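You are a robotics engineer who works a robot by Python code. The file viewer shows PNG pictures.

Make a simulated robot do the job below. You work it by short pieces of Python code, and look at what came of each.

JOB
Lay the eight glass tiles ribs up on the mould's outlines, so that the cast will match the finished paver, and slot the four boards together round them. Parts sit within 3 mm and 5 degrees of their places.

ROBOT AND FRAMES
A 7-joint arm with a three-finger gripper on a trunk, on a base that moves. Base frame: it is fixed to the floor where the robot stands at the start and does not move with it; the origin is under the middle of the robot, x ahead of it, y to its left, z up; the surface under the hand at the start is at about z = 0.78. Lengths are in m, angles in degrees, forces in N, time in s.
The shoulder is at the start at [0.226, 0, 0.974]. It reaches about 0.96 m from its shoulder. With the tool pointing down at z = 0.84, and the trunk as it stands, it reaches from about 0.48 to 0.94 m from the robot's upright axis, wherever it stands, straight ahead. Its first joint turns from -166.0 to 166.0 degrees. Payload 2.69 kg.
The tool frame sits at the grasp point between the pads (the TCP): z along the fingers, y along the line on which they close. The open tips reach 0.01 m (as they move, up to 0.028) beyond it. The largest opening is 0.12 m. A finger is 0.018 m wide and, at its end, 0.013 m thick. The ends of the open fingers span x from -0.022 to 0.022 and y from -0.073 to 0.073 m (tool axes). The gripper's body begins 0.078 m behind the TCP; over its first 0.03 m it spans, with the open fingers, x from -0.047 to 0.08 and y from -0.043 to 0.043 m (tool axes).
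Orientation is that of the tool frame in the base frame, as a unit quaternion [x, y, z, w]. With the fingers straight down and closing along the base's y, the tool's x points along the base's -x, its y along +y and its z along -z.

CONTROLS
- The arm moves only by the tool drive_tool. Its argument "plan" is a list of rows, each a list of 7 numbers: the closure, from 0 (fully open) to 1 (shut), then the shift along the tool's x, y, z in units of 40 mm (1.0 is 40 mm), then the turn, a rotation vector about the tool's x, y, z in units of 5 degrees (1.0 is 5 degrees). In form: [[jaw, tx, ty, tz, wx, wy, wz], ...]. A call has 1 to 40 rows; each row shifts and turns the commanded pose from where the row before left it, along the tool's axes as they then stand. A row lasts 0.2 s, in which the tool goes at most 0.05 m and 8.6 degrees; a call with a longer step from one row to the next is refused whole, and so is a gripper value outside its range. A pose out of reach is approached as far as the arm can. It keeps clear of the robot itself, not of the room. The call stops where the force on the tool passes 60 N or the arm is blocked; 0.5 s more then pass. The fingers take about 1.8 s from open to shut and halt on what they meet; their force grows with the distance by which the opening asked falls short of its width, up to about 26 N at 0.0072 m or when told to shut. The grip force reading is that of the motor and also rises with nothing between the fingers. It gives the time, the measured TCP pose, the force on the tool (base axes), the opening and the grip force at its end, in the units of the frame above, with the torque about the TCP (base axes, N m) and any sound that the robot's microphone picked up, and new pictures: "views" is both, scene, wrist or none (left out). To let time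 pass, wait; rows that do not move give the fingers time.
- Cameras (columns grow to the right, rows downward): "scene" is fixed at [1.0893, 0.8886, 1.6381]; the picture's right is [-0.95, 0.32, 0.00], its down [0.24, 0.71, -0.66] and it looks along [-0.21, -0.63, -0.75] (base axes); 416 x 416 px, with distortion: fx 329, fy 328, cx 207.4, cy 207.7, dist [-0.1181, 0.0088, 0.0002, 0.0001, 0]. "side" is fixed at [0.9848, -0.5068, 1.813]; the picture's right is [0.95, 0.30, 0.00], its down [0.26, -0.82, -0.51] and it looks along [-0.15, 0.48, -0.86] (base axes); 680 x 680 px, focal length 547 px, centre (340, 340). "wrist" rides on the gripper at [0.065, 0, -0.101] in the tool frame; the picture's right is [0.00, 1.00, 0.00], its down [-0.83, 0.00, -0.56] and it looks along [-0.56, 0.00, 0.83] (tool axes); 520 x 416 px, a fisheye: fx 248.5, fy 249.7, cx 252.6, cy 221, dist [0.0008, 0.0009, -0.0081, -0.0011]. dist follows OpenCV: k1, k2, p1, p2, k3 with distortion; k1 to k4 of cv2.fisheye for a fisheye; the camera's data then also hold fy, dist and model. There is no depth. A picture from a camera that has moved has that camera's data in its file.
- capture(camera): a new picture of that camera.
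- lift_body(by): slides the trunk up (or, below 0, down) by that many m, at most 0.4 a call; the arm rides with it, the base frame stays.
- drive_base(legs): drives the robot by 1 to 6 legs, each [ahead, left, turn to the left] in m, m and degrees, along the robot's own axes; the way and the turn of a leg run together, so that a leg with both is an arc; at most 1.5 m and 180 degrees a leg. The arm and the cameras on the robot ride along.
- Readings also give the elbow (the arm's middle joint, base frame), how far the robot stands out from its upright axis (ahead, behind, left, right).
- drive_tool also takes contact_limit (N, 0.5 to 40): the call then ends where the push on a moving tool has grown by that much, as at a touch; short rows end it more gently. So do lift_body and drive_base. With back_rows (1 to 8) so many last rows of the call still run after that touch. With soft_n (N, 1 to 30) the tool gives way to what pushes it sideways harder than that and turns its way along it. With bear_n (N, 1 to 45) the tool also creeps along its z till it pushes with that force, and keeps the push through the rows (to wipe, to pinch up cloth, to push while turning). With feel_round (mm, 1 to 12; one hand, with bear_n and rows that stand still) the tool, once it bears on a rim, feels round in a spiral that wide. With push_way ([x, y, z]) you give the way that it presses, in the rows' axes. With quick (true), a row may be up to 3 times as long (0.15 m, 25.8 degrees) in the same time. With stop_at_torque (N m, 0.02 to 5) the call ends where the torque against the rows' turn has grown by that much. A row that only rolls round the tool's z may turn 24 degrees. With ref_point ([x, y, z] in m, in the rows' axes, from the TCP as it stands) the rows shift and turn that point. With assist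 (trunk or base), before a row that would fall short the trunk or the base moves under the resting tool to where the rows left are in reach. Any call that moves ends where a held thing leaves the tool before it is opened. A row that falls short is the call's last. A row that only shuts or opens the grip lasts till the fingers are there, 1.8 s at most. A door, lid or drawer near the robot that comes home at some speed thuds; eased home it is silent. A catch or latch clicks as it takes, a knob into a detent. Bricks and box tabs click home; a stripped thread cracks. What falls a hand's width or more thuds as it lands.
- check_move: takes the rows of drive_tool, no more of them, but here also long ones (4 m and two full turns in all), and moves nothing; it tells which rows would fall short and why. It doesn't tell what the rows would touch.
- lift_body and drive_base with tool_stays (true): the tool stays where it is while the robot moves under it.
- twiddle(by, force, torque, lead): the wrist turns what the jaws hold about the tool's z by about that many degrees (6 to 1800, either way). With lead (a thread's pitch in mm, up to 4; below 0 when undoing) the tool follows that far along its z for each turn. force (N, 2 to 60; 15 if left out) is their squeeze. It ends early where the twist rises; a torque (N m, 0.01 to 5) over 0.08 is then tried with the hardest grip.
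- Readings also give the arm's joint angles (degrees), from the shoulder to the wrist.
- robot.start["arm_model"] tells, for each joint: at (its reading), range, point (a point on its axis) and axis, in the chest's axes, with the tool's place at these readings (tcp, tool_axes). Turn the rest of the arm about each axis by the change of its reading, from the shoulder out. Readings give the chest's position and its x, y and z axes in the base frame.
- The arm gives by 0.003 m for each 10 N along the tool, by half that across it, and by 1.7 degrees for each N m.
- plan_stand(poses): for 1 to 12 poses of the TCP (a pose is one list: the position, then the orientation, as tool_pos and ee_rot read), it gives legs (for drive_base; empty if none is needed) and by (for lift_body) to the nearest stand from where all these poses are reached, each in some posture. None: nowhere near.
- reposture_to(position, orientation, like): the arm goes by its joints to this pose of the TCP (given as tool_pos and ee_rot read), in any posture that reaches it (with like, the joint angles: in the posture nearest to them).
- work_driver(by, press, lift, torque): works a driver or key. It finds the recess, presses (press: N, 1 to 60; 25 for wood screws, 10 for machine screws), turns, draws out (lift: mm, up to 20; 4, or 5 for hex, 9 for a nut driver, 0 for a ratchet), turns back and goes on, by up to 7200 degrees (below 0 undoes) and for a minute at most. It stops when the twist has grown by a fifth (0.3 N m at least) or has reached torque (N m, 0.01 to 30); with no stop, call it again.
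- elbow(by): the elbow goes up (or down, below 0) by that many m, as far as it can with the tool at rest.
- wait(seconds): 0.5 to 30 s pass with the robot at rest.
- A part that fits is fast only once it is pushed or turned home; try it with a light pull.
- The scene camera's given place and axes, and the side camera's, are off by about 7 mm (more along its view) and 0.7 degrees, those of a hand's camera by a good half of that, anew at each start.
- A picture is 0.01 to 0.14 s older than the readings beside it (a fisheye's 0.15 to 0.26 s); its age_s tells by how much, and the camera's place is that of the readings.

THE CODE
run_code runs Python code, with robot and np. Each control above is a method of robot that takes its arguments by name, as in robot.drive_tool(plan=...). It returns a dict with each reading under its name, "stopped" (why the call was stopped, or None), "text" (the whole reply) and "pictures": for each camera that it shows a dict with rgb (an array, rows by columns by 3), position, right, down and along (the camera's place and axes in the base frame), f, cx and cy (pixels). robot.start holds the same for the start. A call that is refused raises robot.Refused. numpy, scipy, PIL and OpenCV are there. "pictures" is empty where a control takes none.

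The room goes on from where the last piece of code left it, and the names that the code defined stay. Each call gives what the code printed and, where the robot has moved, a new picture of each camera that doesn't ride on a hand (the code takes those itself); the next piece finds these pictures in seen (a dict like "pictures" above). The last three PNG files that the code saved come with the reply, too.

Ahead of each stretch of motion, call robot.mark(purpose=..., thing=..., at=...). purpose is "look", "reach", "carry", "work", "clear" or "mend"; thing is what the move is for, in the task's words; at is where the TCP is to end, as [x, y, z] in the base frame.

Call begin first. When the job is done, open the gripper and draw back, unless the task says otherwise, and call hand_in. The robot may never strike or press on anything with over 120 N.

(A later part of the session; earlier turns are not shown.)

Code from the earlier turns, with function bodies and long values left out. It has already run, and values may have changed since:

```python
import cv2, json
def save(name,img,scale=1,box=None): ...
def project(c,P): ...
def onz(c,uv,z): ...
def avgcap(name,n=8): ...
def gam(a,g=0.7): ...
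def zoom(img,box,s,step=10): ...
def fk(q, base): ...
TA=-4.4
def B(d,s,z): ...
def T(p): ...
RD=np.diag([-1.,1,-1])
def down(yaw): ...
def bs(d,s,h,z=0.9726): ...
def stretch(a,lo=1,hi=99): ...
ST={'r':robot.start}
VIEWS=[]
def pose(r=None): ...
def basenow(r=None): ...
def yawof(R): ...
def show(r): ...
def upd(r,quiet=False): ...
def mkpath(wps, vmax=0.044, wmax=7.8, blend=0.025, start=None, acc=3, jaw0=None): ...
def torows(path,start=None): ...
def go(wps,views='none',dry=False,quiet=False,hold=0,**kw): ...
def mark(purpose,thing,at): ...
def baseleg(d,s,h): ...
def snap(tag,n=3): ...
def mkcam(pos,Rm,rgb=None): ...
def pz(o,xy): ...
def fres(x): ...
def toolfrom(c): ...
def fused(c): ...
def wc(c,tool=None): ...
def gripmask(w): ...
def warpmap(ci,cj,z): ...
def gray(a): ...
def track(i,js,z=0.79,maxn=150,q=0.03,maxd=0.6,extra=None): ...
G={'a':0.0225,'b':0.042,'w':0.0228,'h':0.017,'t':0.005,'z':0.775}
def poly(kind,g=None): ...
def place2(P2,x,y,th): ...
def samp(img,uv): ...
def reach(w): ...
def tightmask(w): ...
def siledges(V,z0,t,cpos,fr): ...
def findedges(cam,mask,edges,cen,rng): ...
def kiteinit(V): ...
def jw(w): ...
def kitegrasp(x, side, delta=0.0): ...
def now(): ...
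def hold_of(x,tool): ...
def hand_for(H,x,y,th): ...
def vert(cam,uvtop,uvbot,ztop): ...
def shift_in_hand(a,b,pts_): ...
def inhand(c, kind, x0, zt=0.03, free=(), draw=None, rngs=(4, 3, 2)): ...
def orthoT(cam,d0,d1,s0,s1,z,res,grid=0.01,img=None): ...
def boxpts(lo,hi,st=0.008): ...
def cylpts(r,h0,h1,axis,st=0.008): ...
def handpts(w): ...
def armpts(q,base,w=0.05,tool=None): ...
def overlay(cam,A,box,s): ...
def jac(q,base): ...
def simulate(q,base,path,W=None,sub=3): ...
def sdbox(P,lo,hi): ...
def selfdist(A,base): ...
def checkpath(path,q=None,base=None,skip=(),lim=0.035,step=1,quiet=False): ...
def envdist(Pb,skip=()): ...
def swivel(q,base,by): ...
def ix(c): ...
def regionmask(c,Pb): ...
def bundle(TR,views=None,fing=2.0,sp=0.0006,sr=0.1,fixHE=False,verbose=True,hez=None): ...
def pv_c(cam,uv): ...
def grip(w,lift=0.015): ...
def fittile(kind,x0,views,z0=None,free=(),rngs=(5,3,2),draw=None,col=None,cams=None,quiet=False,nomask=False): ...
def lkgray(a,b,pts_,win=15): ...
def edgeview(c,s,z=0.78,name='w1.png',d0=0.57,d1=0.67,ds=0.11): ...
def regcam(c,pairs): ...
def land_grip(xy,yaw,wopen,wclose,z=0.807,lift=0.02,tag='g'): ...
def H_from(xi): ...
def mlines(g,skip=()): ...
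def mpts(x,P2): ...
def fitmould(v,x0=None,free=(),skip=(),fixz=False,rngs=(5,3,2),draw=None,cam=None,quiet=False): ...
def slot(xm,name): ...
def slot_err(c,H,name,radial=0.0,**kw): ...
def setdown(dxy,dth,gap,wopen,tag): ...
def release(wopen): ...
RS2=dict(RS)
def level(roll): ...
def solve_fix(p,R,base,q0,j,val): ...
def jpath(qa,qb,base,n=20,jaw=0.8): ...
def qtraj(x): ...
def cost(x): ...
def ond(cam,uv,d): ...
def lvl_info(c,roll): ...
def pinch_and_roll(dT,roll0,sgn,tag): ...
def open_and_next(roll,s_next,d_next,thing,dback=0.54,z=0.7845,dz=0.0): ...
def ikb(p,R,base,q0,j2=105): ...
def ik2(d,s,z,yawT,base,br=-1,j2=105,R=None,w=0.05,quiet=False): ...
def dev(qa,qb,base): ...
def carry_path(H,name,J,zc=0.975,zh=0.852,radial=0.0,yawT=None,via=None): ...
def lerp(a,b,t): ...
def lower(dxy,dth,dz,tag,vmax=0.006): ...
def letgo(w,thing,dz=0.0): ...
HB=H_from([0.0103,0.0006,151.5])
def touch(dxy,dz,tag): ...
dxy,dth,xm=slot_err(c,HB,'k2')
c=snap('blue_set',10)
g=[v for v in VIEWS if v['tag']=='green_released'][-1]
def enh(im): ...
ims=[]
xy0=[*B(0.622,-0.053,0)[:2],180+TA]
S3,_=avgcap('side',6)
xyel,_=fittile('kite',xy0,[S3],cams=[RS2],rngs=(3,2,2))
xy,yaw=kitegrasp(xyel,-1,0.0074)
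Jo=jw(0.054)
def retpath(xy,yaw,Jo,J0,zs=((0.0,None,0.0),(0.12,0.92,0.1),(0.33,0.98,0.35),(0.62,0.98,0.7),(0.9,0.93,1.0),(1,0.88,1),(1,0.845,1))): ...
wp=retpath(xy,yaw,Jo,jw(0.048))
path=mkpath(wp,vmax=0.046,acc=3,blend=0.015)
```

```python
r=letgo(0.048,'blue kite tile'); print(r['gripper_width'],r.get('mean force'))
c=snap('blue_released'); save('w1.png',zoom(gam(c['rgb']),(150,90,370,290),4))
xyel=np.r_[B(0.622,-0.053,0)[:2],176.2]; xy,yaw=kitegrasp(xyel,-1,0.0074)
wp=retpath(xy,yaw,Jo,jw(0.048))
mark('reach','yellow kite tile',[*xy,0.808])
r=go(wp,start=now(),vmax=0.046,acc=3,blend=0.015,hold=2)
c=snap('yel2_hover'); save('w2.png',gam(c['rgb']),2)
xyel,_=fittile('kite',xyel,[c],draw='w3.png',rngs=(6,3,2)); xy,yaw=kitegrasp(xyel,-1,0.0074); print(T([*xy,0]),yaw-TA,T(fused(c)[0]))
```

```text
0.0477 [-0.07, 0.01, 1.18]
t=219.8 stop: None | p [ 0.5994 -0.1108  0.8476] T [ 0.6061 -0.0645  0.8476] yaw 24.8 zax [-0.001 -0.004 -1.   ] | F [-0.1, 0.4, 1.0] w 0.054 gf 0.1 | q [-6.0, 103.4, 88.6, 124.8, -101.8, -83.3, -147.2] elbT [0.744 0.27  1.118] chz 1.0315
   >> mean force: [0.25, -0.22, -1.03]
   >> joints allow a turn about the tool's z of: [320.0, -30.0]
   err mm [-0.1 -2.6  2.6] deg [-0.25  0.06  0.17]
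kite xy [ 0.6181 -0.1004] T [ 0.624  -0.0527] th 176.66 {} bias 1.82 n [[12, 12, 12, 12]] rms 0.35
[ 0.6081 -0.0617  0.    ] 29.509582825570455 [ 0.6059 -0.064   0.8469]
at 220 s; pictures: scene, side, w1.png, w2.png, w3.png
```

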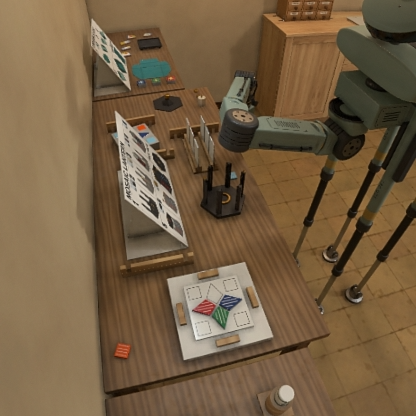

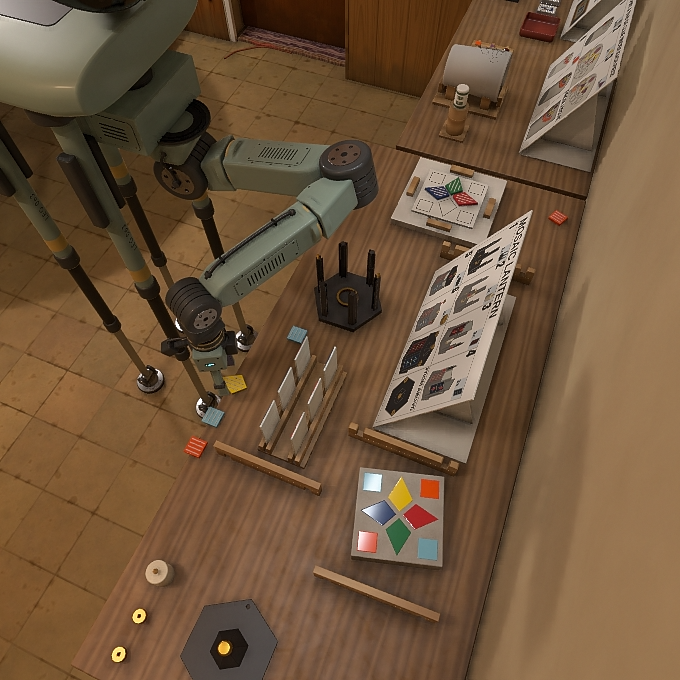

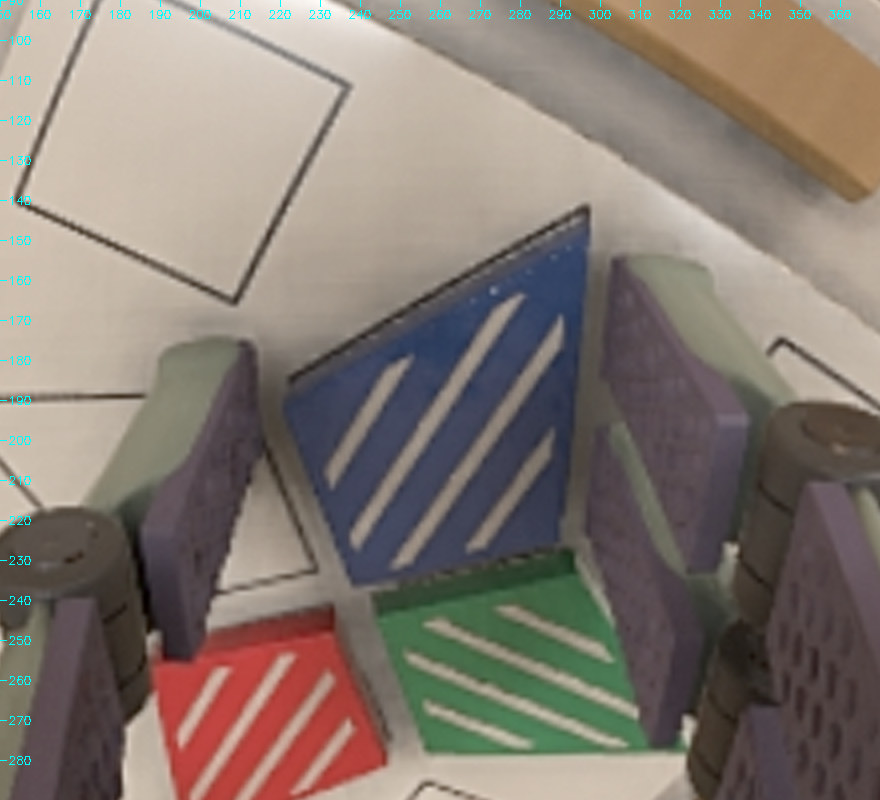

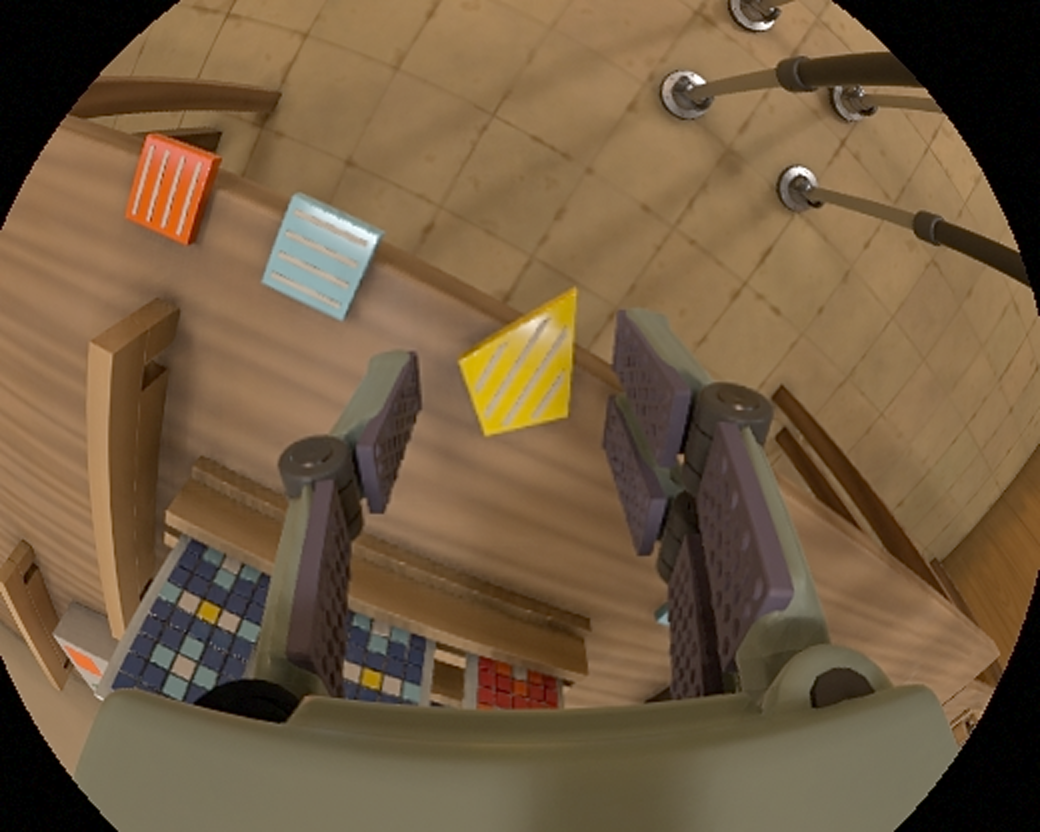

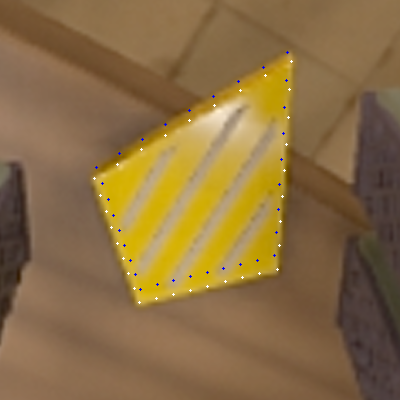

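```python
xy,yaw=kitegrasp(xyel,-1,0.0068); Jo=jw(0.047)
r=go([([*xy,0.822],down(yaw),Jo),([*xy,0.8075],down(yaw),Jo)],start=now(),vmax=0.016,blend=0.004,hold=2)
c=snap('yel2_down',6); xi,_=inhand(c,'kite',[0.018,0,151.5],zt=0.0245)
def ridgepts(c,x0,zt=0.0245):
    cam=wc(c,(np.zeros(3),RD)); V=place2(poly('kite',G),*x0); return V,project(cam,np.c_[V,np.full(4,-0.028+0.0065)])
print(ridgepts(c,xi))
save('w1.png',zoom(enh(c['rgb']),(195,140,315,260),8))
```

```text
t=221.3 stop: None | p [ 0.6029 -0.1065  0.808 ] T [ 0.6093 -0.0599  0.808 ] yaw 25.1 zax [-0.     0.002 -1.   ] | F [0.7, 0.8, 2.7] w 0.047 gf 0.1 | q [-5.8, 101.1, 94.1, 125.6, -96.7, -80.3, -147.9] elbT [0.746 0.269 1.101] chz 1.0338
   >> mean force: [-0.18, 0.73, 3.03]
   >> joints allow a turn about the tool's z of: [320.0, -30.0]
   err mm [0.8 1.4 0.5] deg [ 0.11  0.02 -0.04]
kite xy [ 0.017  -0.0006] T [0.017  0.0007] th 151.18 {} bias 2.22 n [[12, 12, 12, 0]] rms 0.17
(array([[-0.0197,  0.0196],
       [ 0.0061, -0.0205],
       [ 0.0369, -0.0116],
       [ 0.0279,  0.0192]]), array([[294.6072, 158.924 ],
       [219.811 , 201.4214],
       [236.9886, 244.46  ],
       [286.884 , 233.4539]]))
at 221 s; pictures: scene, side, w1.png
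```

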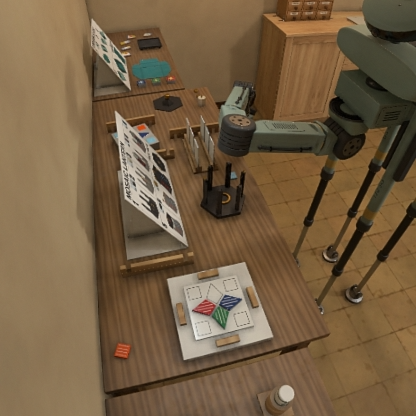

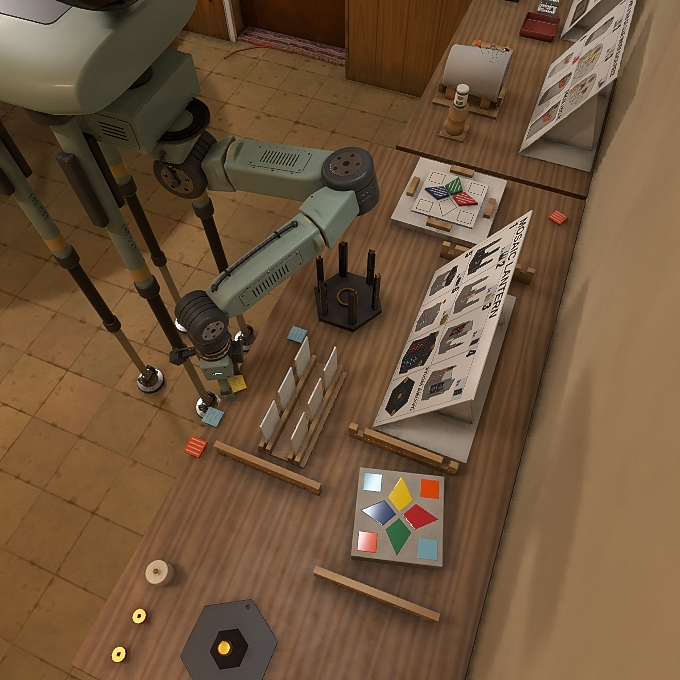

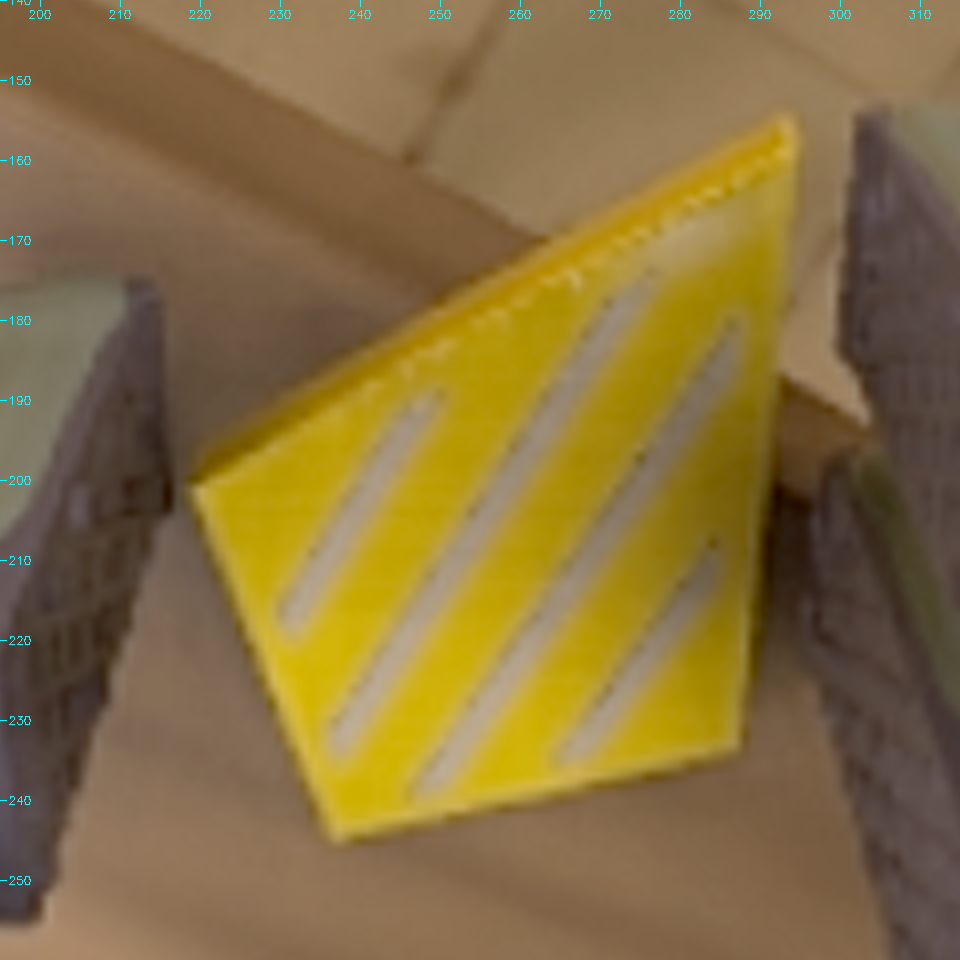

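```python
p,R=now(); ex=R[:,0]
r=go([(p+ex*0.001+[0,0,0.0009],R,Jo),(p+ex*0.002+[0,0,0.0005],R,Jo)],start=(p,R),vmax=0.002,acc=1,blend=0,hold=2)
c=snap('yel2_down2',6); xi,_=inhand(c,'kite',[0.018,0,151.5],zt=0.0245); print(ridgepts(c,xi))
save('w1.png',zoom(enh(c['rgb']),(195,140,315,260),8))
```

```text
t=222.2 stop: None | p [ 0.6024 -0.1078  0.8083] T [ 0.6089 -0.0613  0.8083] yaw 25.1 zax [-0.     0.002 -1.   ] | F [1.5, 0.4, 2.5] w 0.0473 gf 0.0 | q [-5.6, 101.1, 94.1, 125.6, -96.7, -80.4, -148.2] elbT [0.746 0.267 1.1  ] chz 1.0337
   >> mean force: [1.14, 0.46, 3.15]
   >> joints allow a turn about the tool's z of: [320.0, -30.0]
   err mm [ 1.  -0.4 -0.8] deg [ 0.    0.04 -0.01]
kite xy [ 0.0181 -0.0001] T [0.0181 0.0013] th 151.28 {} bias 2.16 n [[12, 12, 12, 0]] rms 0.19
(array([[-0.0186,  0.02  ],
       [ 0.0072, -0.02  ],
       [ 0.038 , -0.011 ],
       [ 0.029 ,  0.0198]]), array([[295.2947, 160.8795],
       [220.7898, 203.185 ],
       [237.9019, 245.8514],
       [287.5825, 234.8589]]))
at 222 s; pictures: scene, side, w1.png
```

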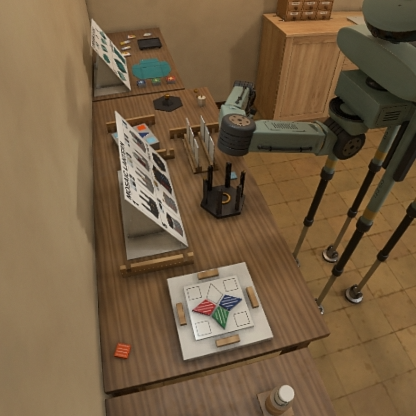

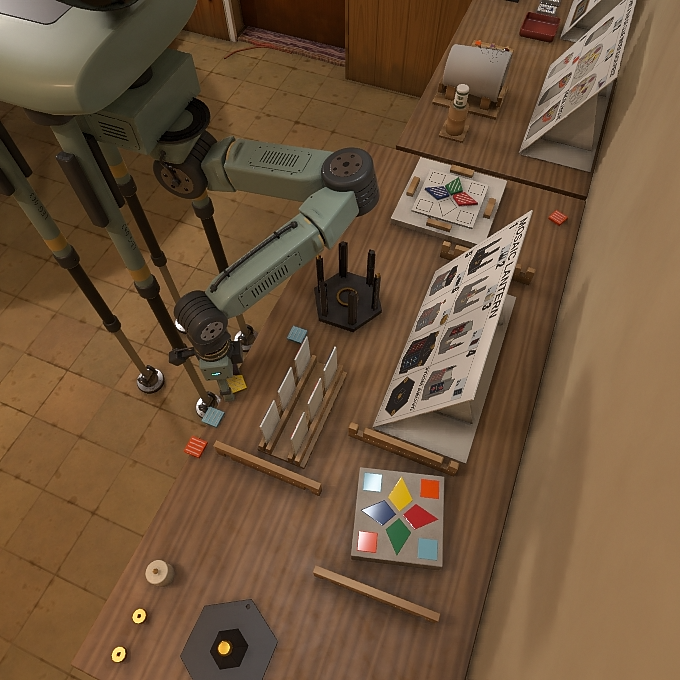

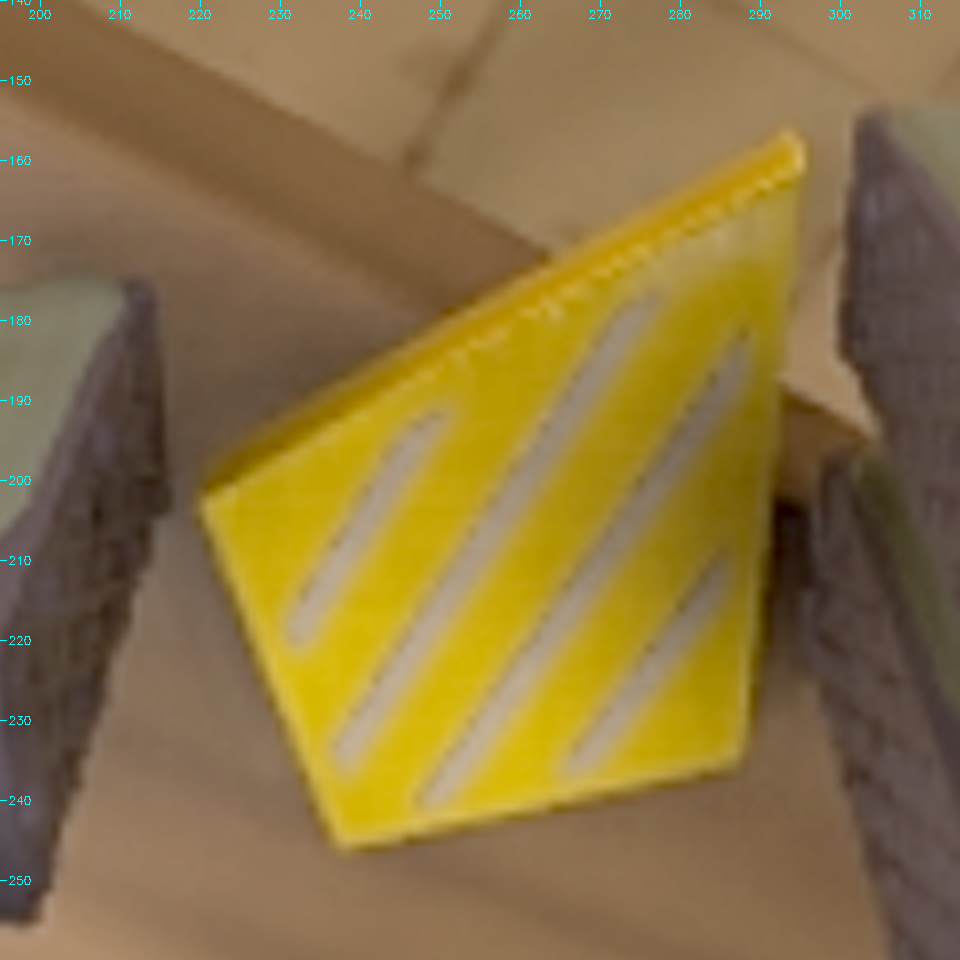

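```python
Jg=jw(0.0372); ST['jaw']=Jg; k=0.02/0.015
r=upd(robot.drive_tool(plan=[[Jo,0.0006/0.04,0,-0.0003/0.04,0,0,0]]+[[Jg,0,0,0,0,0,0]]*3))
c=snap('yel2_closed',6); xi,_=inhand(c,'kite',[0.018,0,151.5],zt=0.0245); print(ridgepts(c,xi)[0])
if abs(r['gripper_width']-0.0404)<0.0006 and abs(xi[2]-151.5)<2:
    r=upd(robot.drive_tool(plan=[[Jg,0,0,-d*k/0.04,0,0,0] for d in (0.0008,0.002,0.004,0.005,0.0032)]+[[Jg,0,0,0,0,0,0]]))
    c=snap('yel2_lift',6); xi,_=inhand(c,'kite',[0.018,0,151.5],zt=0.0245); print(ridgepts(c,xi)[0])
save('w1.png',zoom(enh(c['rgb']),(195,140,315,260),8))
```

```text
t=223.5 stop: None | p [ 0.6005 -0.1075  0.8079] T [ 0.607  -0.0611  0.8079] yaw 25.1 zax [ 0.002  0.    -1.   ] | F [-0.6, 0.6, 2.6] w 0.041 gf 9.8 | q [-5.5, 101.1, 94.1, 125.7, -96.6, -80.4, -148.4] elbT [0.748 0.267 1.1  ] chz 1.0338
   >> mean force: [-0.42, 0.01, 1.95]
   >> joints allow a turn about the tool's z of: [320.0, -30.0]
kite xy [0.0189 0.0004] T [0.0188 0.0018] th 150.41 {} bias 2.15 n [[12, 11, 12, 0]] rms 0.51
[[-0.0175  0.0211]
 [ 0.0077 -0.0194]
 [ 0.0387 -0.0108]
 [ 0.0301  0.0201]]
at 224 s; pictures: scene, side, w1.png
```

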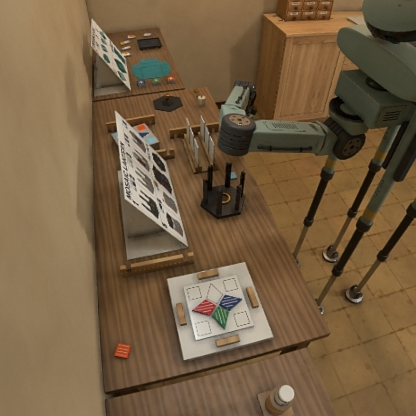

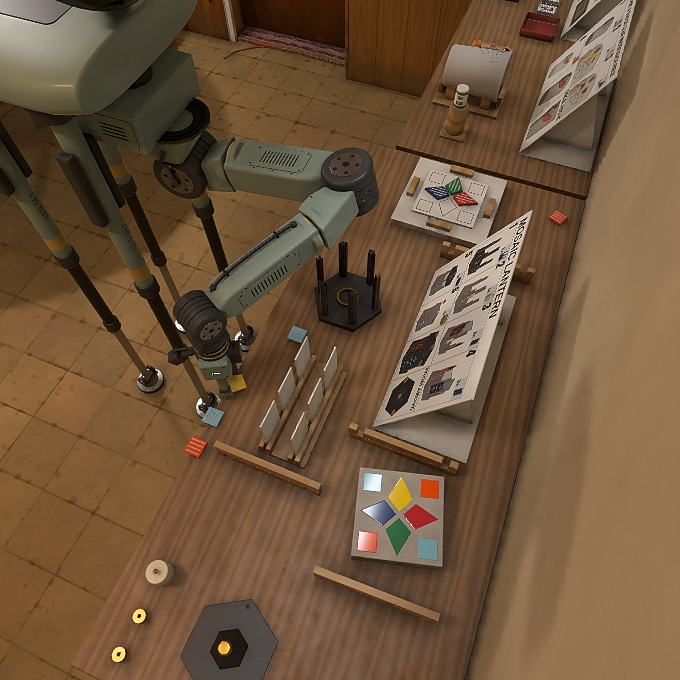

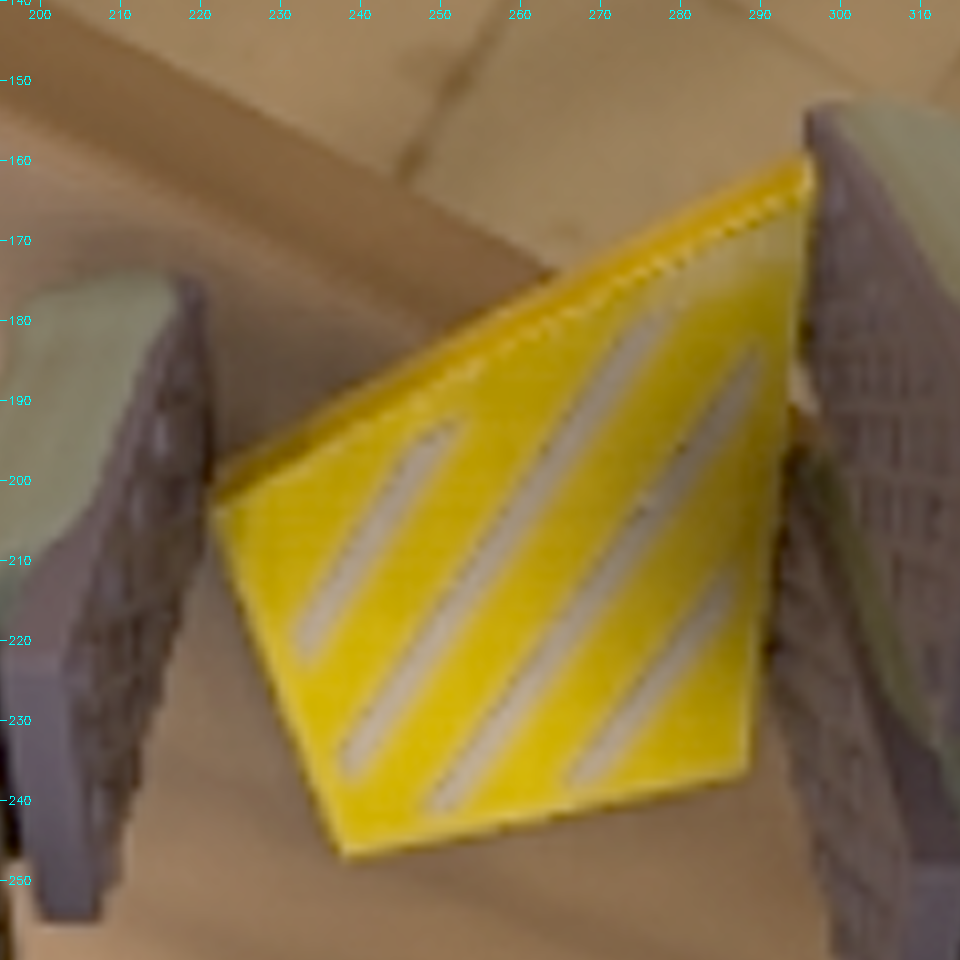

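```python
p,R=now(); mark('carry','yellow kite tile',B(0.888,0.565,0.834))
r=go([(p+[0,0,0.004],R,Jg),(p+B(0.025,0.01,0.02),R,Jg)],start=(p,R),vmax=0.008,acc=3,blend=0.002,hold=1)
c=snap('yel2_lift',6); xi,_=inhand(c,'kite',[0.0189,0,151],zt=0.0245); print(ridgepts(c,xi)[0])
save('w1.png',zoom(enh(c['rgb']),(195,140,315,260),8))
```

```text
t=225.2 stop: None | p [ 0.6273 -0.0985  0.8287] T [ 0.633  -0.0501  0.8287] yaw 25.1 zax [-0.     0.002 -1.   ] | F [0.6, 0.3, -0.4] w 0.041 gf 10.3 | q [-9.3, 101.9, 91.3, 124.4, -99.0, -82.3, -143.5] elbT [0.744 0.292 1.108] chz 1.0337
   >> joints allow a turn about the tool's z of: [310.0, -30.0]
   err mm [0.6 0.5 0.2] deg [ 0.1   0.17 -0.  ]
kite xy [0.0187 0.0006] T [0.0187 0.002 ] th 151.49 {} bias 2.26 n [[12, 11, 12, 0]] rms 0.51
[[-0.0181  0.0206]
 [ 0.0079 -0.0194]
 [ 0.0387 -0.0103]
 [ 0.0296  0.0205]]
at 225 s; pictures: scene, side, w1.png
```

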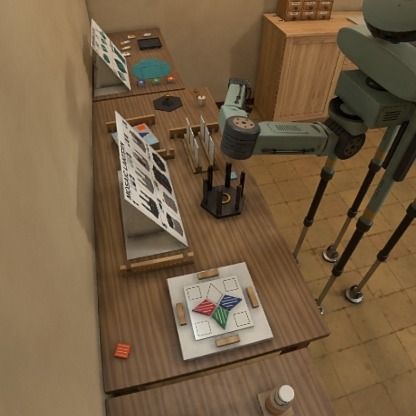

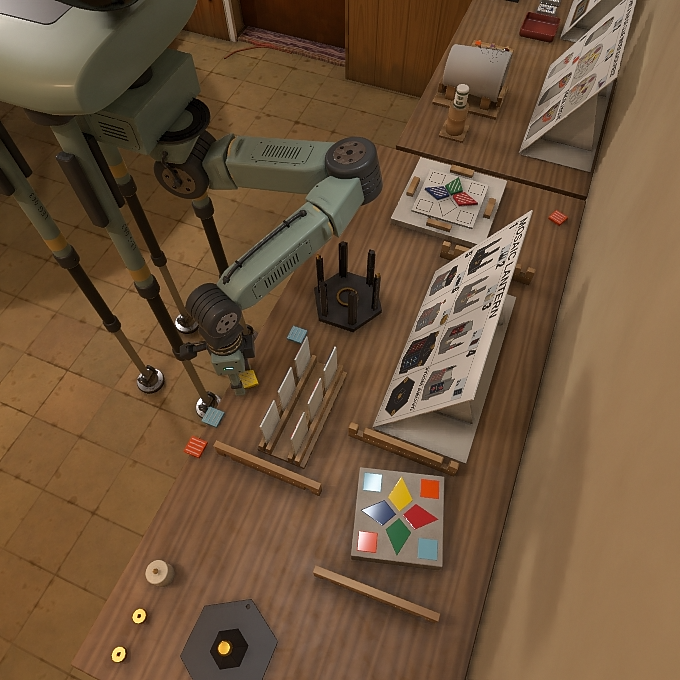

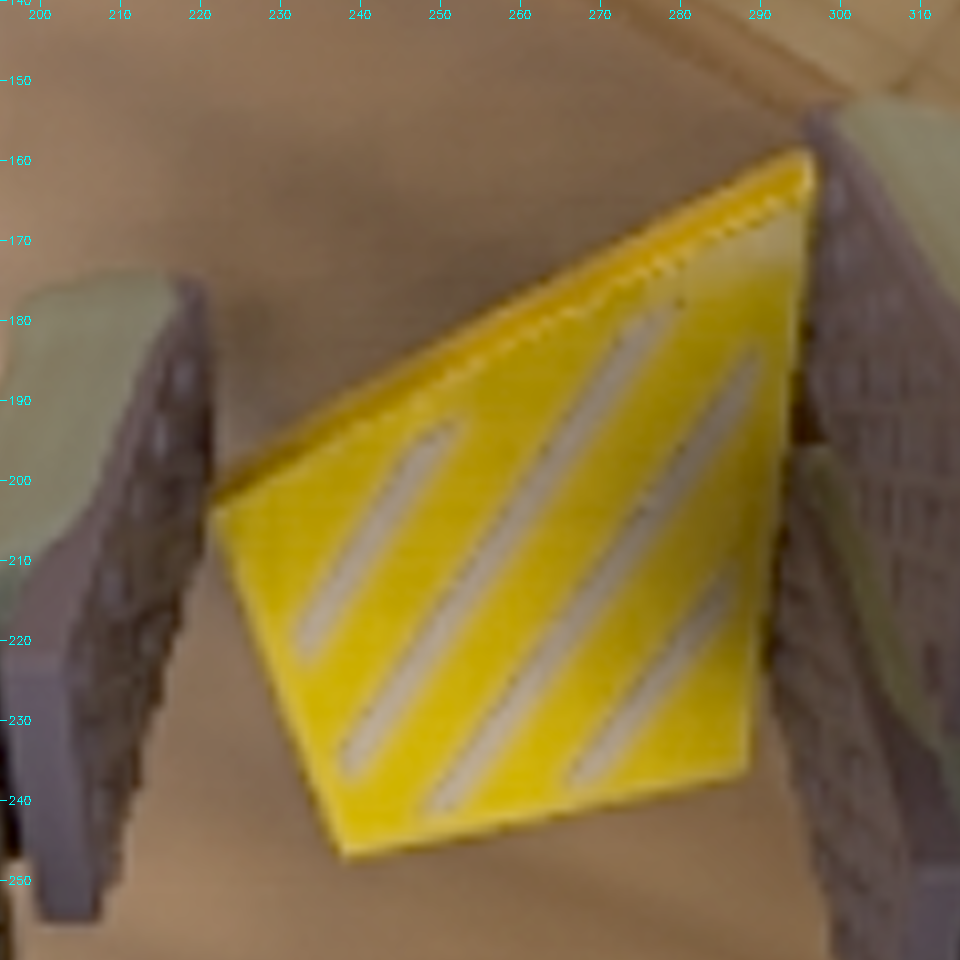

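```python
HY=H_from([0.0189,0.0005,151.2]); J=ST['jaw']
MOULD=np.r_[B(0.8890,0.6045,0)[:2],-4.67,0.806,0,0]
sl,xy,yaw,a,b,y0=carry_path(HY,'k3',J,radial=0.005); yaw=(yaw-y0+180)%360-180+y0; print(a,b,y0,yaw)
wp=[(B(*lerp(a,b,t)[:2],z),down(lerp(y0,yaw,u)),J) for t,z,u in ((0.02,0.90,0.0),(0.2,0.975,0.12),(0.45,0.98,0.4),(0.65,0.975,0.7),(0.97,0.89,1.0),(1,0.850,1))]
path=mkpath(wp,vmax=0.034,acc=4); qs,best=checkpath(path); print(np.array(qs)[:,6].round(0)); print(robot.check_move(plan=torows(path)[:40])['text'])
if min(v[0] for k,v in best.items() if k!=('fing','mould'))>0.02 if len(best)>1 else True:
    mark('carry','yellow kite tile',[*xy,0.834])
    r=go(wp,start=now(),vmax=0.034,acc=4,hold=2)
    c=snap('yel_mhover'); save('w1.png',zoom(gam(c['rgb']),(150,90,370,290),4))
    dxy,dth,xm=slot_err(c,HY,'k3',radial=0.005); inhand(c,'kite',[0.0189,0,151.5],zt=0.0245)
```

```text
[ 0.6329 -0.0501  0.8287] [0.8983 0.5547 0.    ] 25.101662249751413 114.12999999999998
27 rows q [ -71.   94.   87.   83.  -93.  -94. -131.] elb [0.54  0.595 1.059] err 0.0000 margin [91. 16. 57. 21. 47. 14. 29.] self 0.164 {'fing-mould': (16, 26)}
[-143. -142. -141. -140. -140. -139. -137. -136. -136. -136. -136. -136. -136. -136. -137. -138. -139. -139. -138. -137. -136. -135. -134. -133. -132. -131.
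 -131.]
every row is in reach
t=231.1 stop: None | p [0.9375 0.4837 0.8488] T [0.8976 0.5542 0.8488] yaw 114.1 zax [ 0.002  0.003 -1.   ] | F [-0.3, 0.8, -0.4] w 0.041 gf 9.6 | q [-71.2, 96.1, 89.0, 83.7, -95.7, -91.6, -130.8] elbT [0.539 0.596 1.072] chz 1.0304
   >> mean force: [-0.09, 0.11, -0.41]
   >> joints allow a turn about the tool's z of: [300.0, -40.0]
   err mm [-0.7 -0.5 -1.2] deg [ 0.19 -0.12 -0.05]
mould T [0.8872 0.6063 0.8051] th -4.66 tilt [ 0.21 -0.06] n 67 rms 0.11 {}
to go mm [-1.53  2.09] deg 0.04 gap mm 15.8
kite xy [0.0191 0.0007] T [0.019  0.0021] th 150.60 {} bias 1.46 n [[12, 11, 12, 0]] rms 0.49
at 231 s; pictures: scene, side, w1.png
```

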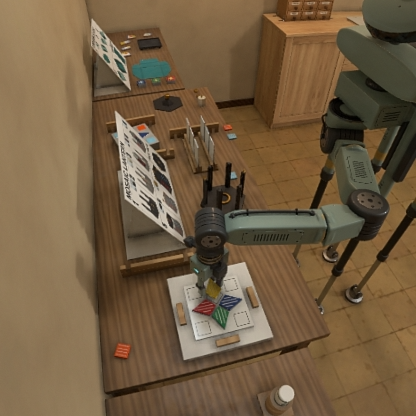

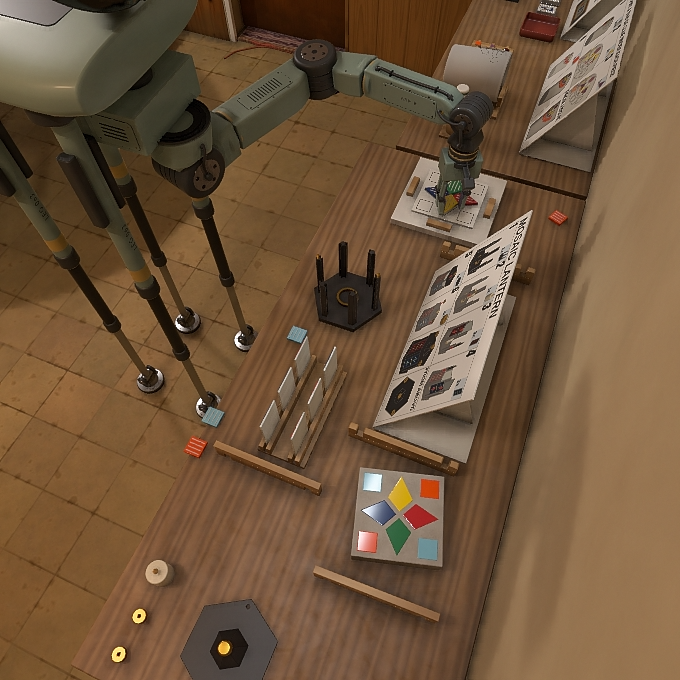

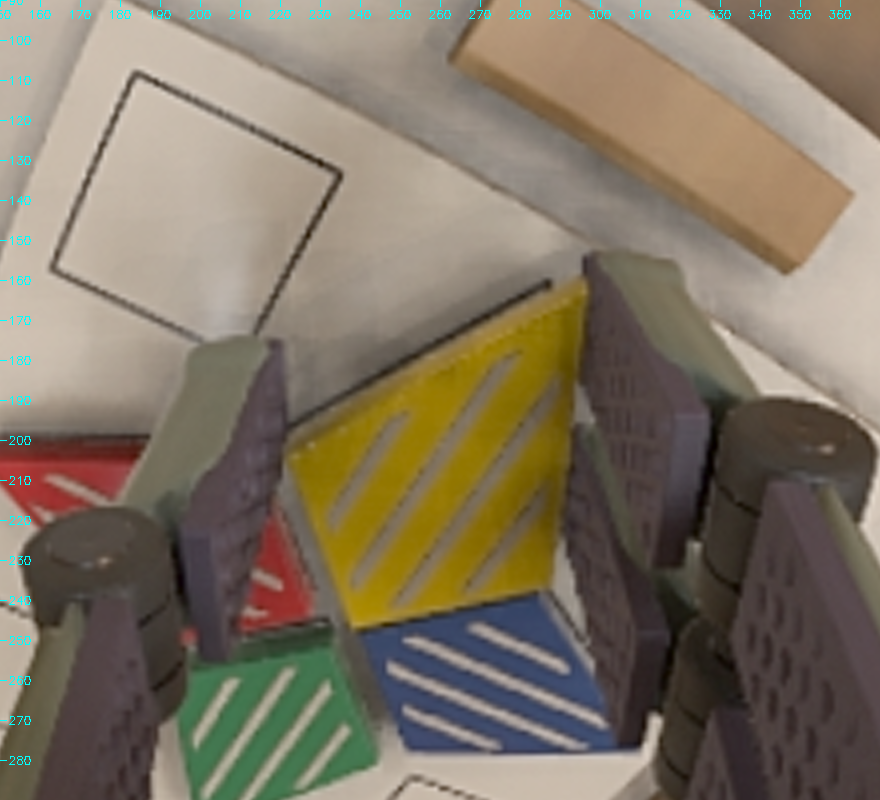

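```python
c=lower(dxy*0.9,dth,0.0135,'yel_low')
dxy,dth,xm=slot_err(c,HY,'k3',radial=0.0); save('w1.png',zoom(enh(c['rgb']),(150,110,330,290),5))
def topview(c,name,z=0.8125,h=0.11,res=0.00025):
    cam=wc(c); cam['rgb']=gam(cam['rgb']); m=T([*MOULD[:2],0]); save(name,orthoT(cam,m[0]-h,m[0]+h,m[1]-h,m[1]+h,z,res,0.02))
# red kite's long edge in the hand frame
cam=wc(c,(np.zeros(3),RD)); zt=-(fused(c)[0][2]-xm[3]); print(zt)
for uv in [(170,203),(190,203)]: print(onz(cam,np.array([uv]),zt))
```

```text
t=232.4 stop: None | p [0.9373 0.484  0.8349] T [0.8974 0.5545 0.8349] yaw 114.1 zax [ 0.001 -0.006 -1.   ] | F [0.1, -0.6, -1.4] w 0.041 gf 10.0 | q [-71.5, 95.3, 90.3, 83.6, -95.6, -90.3, -130.3] elbT [0.537 0.595 1.063] chz 1.0323
   >> mean force: [-0.38, 0.05, -0.4]
   >> joints allow a turn about the tool's z of: [300.0, -40.0]
   err mm [ 0.7 -1.8 -0.5] deg [-0.32 -0.07 -0.06]
mould T [0.8874 0.6052 0.8054] th -4.62 tilt [ 0.16 -0.08] n 66 rms 0.11 {}
to go mm [-0.29  5.1 ] deg 0.07 gap mm 2.1
-0.030135419036146582
[[ 0.0119 -0.0537 -0.0301]]
[[ 0.012  -0.0406 -0.0301]]
at 232 s; pictures: scene, side, w1.png
```

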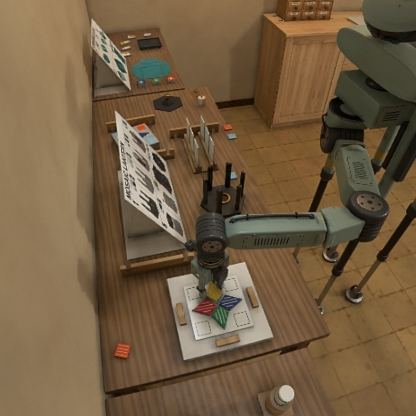

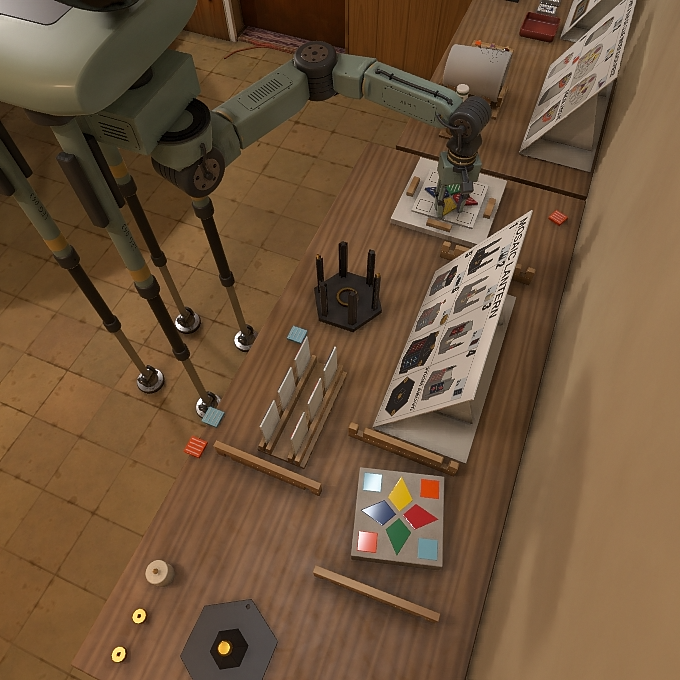

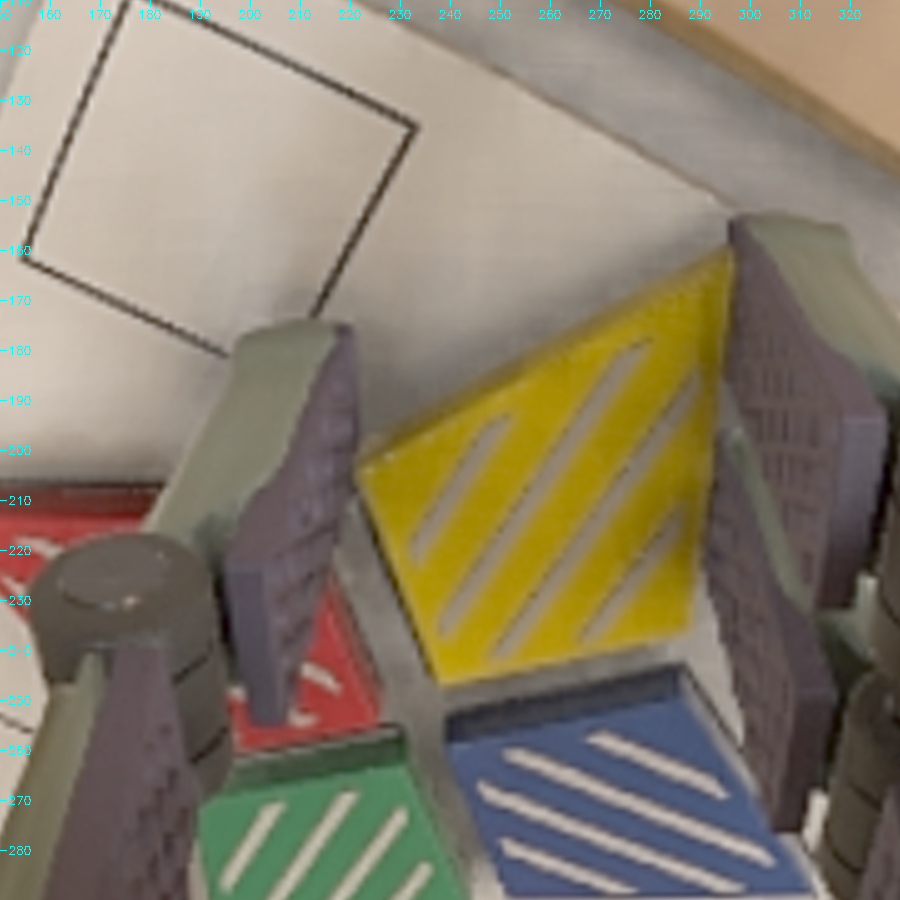

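```python
p,R=now(); J=ST['jaw']; dv=B(-0.0004,0.0039,0)
r=go([(p+dv*0.5+[0,0,-0.0004],R,J),(p+dv+[0,0,-0.0008],R,J),(p+dv+[0,0,-0.0017],R,J)],start=(p,R),vmax=0.0015,acc=1,blend=0,hold=2)
c=snap('yel_set2',6); dxy,dth,xm=slot_err(c,HY,'k3',radial=0.0); save('w1.png',zoom(enh(c['rgb']),(150,110,330,290),5))
```

```text
t=233.7 stop: None | p [0.9345 0.4901 0.8345] T [0.8941 0.5603 0.8345] yaw 114.1 zax [ 0.001 -0.006 -1.   ] | F [-0.4, -0.4, -1.5] w 0.041 gf 9.5 | q [-71.7, 95.2, 90.3, 83.4, -95.4, -90.2, -129.8] elbT [0.538 0.598 1.066] chz 1.0323
   >> mean force: [0.05, -0.33, -0.33]
   >> joints allow a turn about the tool's z of: [300.0, -40.0]
   err mm [-2.3  1.2  0.7] deg [-0.04 -0.01 -0.02]
mould T [0.8862 0.607  0.806 ] th -4.61 tilt [ 0.14 -0.09] n 68 rms 0.11 {}
to go mm [0.01 1.33] deg 0.09 gap mm 0.9
at 234 s; pictures: scene, side, w1.png
```

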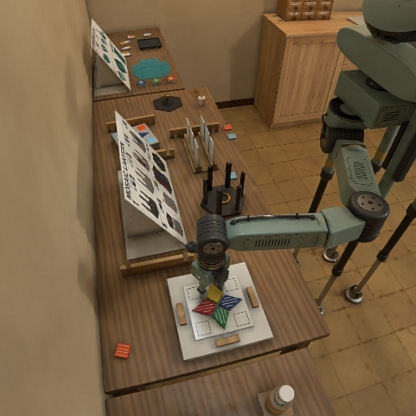

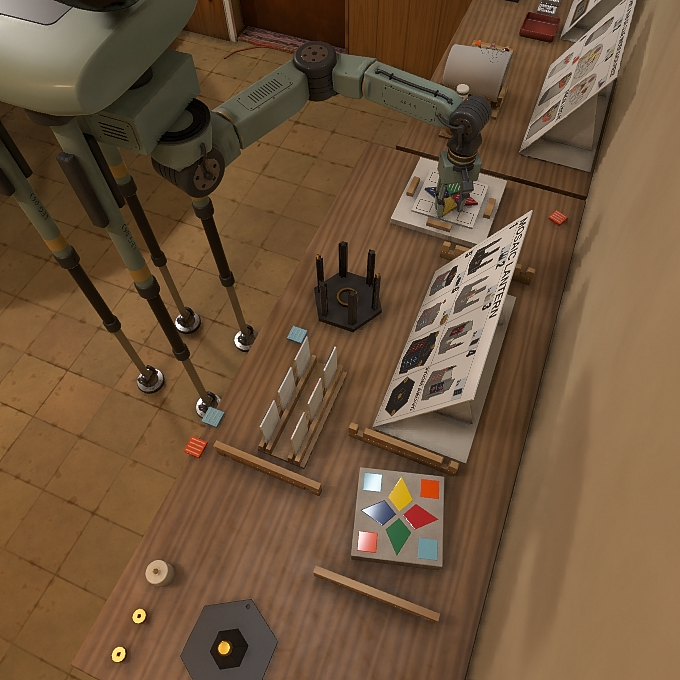

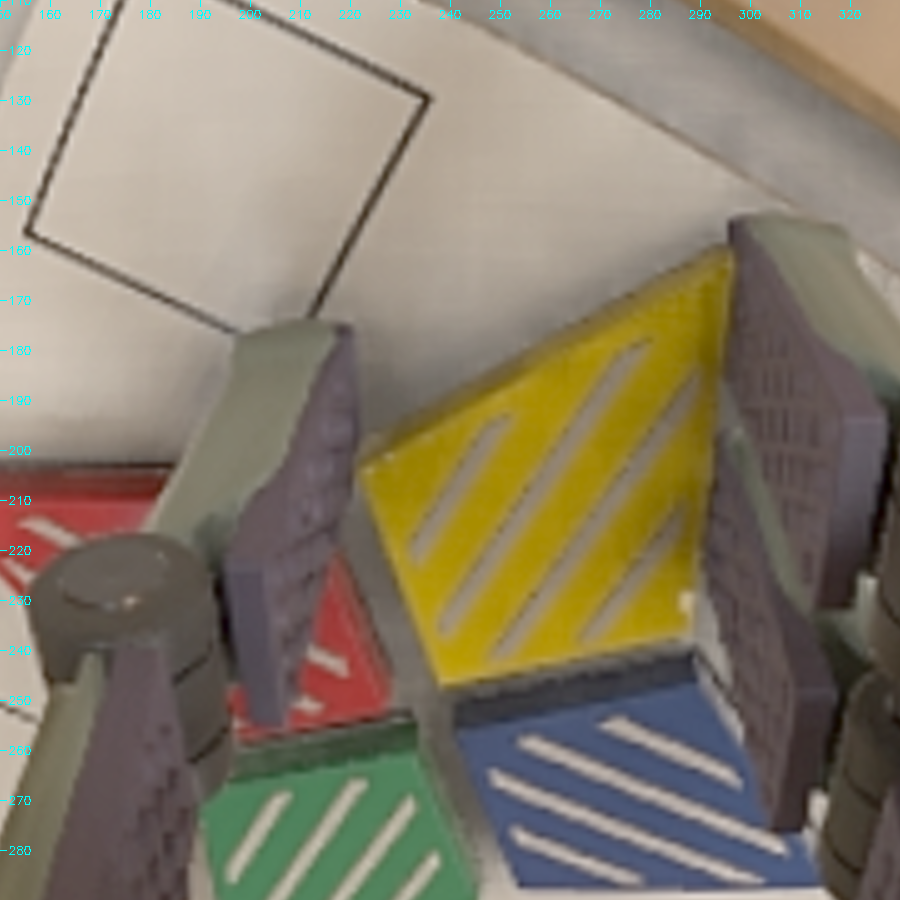

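```python
p,R=now(); J=ST['jaw']; v=R.T@(B(0,0.0004,-0.0009))/0.04
r=upd(robot.drive_tool(plan=[[J,*map(float,v),0,0,0],[J,0,0,0,0,0,0]]))
r=letgo(0.0465,'yellow kite tile'); print(r['gripper_width'],r.get('mean force'))
c=snap('yel_released',6); save('w1.png',zoom(enh(c['rgb']),(150,110,330,290),5))
inhand(c,'kite',[0.0189,0,151.5],zt=0.0245); slot_err(c,HY,'k3')
S3,_=avgcap('side',6); RS2['rgb']=S3['rgb']
xq,_=fittile('square',[*B(0.691,0.101,0)[:2],TA],[S3],cams=[RS2],rngs=(3,2,2),draw='w2.png')
Jo=jw(0.046); xy=B(0.690,0.102,0)[:2]; yaw=xq[2]
p,R=now(); y0=yawof(R); a=T(p); b=T([*xy,0])
wp=[(p+R[:,0]*0.002+[0,0,0.008],R,ST['jaw']),(p+R[:,0]*0.003+[0,0,0.03],R,ST['jaw'])]+[(B(*lerp(a,b,t)[:2],z),down(lerp(y0,yaw,u)),Jo) for t,z,u in ((0.2,0.93,0.15),(0.45,0.975,0.5),(0.8,0.975,0.9),(1,0.955,1),(1,0.86,1))]
path=mkpath(wp,vmax=0.044,acc=4,blend=0.008); qs,best=checkpath(path); print([T(x[0]).round(4).tolist() for x in path[:4]])
```

```text
t=234.2 stop: None | p [0.9374 0.4905 0.8333] T [0.897  0.561  0.8333] yaw 114.2 zax [-0.002 -0.003 -1.   ] | F [-1.2, 0.4, 1.3] w 0.041 gf 10.2 | q [-71.6, 95.1, 90.3, 83.1, -95.3, -90.3, -129.8] elbT [0.538 0.595 1.066] chz 1.0323
   >> joints allow a turn about the tool's z of: [300.0, -40.0]
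0.046 [-0.08, 0.14, 2.05]
kite xy [0.0189 0.0008] T [0.0187 0.0022] th 151.57 {} bias 2.22 n [[12, 12, 12, 0]] rms 0.33
mould T [0.8874 0.6067 0.805 ] th -4.54 tilt [ 0.15 -0.  ] n 67 rms 0.11 {}
to go mm [0.14 0.97] deg 0.00 gap mm 0.4
square xy [0.6956 0.0476] T [0.6899 0.1009] th -4.58 {} bias 0.28 n [[12, 12, 12, 12]] rms 0.09
23 rows q [ -39.  100.   83.  134. -102.  -89.  -95.] elb [0.688 0.464 1.097] err 0.0000 margin [90. 19. 57. 13. 49. 14. 42.] self 0.157 {'fing-mould': (9, 0), 'fing-post1': (33, 12), 'fing-post2': (33, 13), 'fing-post3': (32, 16), 'fing-post4': (11, 20), 'body-post4': (28, 22)}
[[0.8976, 0.5595, 0.8435], [0.8967, 0.5556, 0.863], [0.8862, 0.5336, 0.8819], [0.871, 0.5018, 0.9057]]
at 235 s; pictures: scene, side, w1.png, w2.png
```

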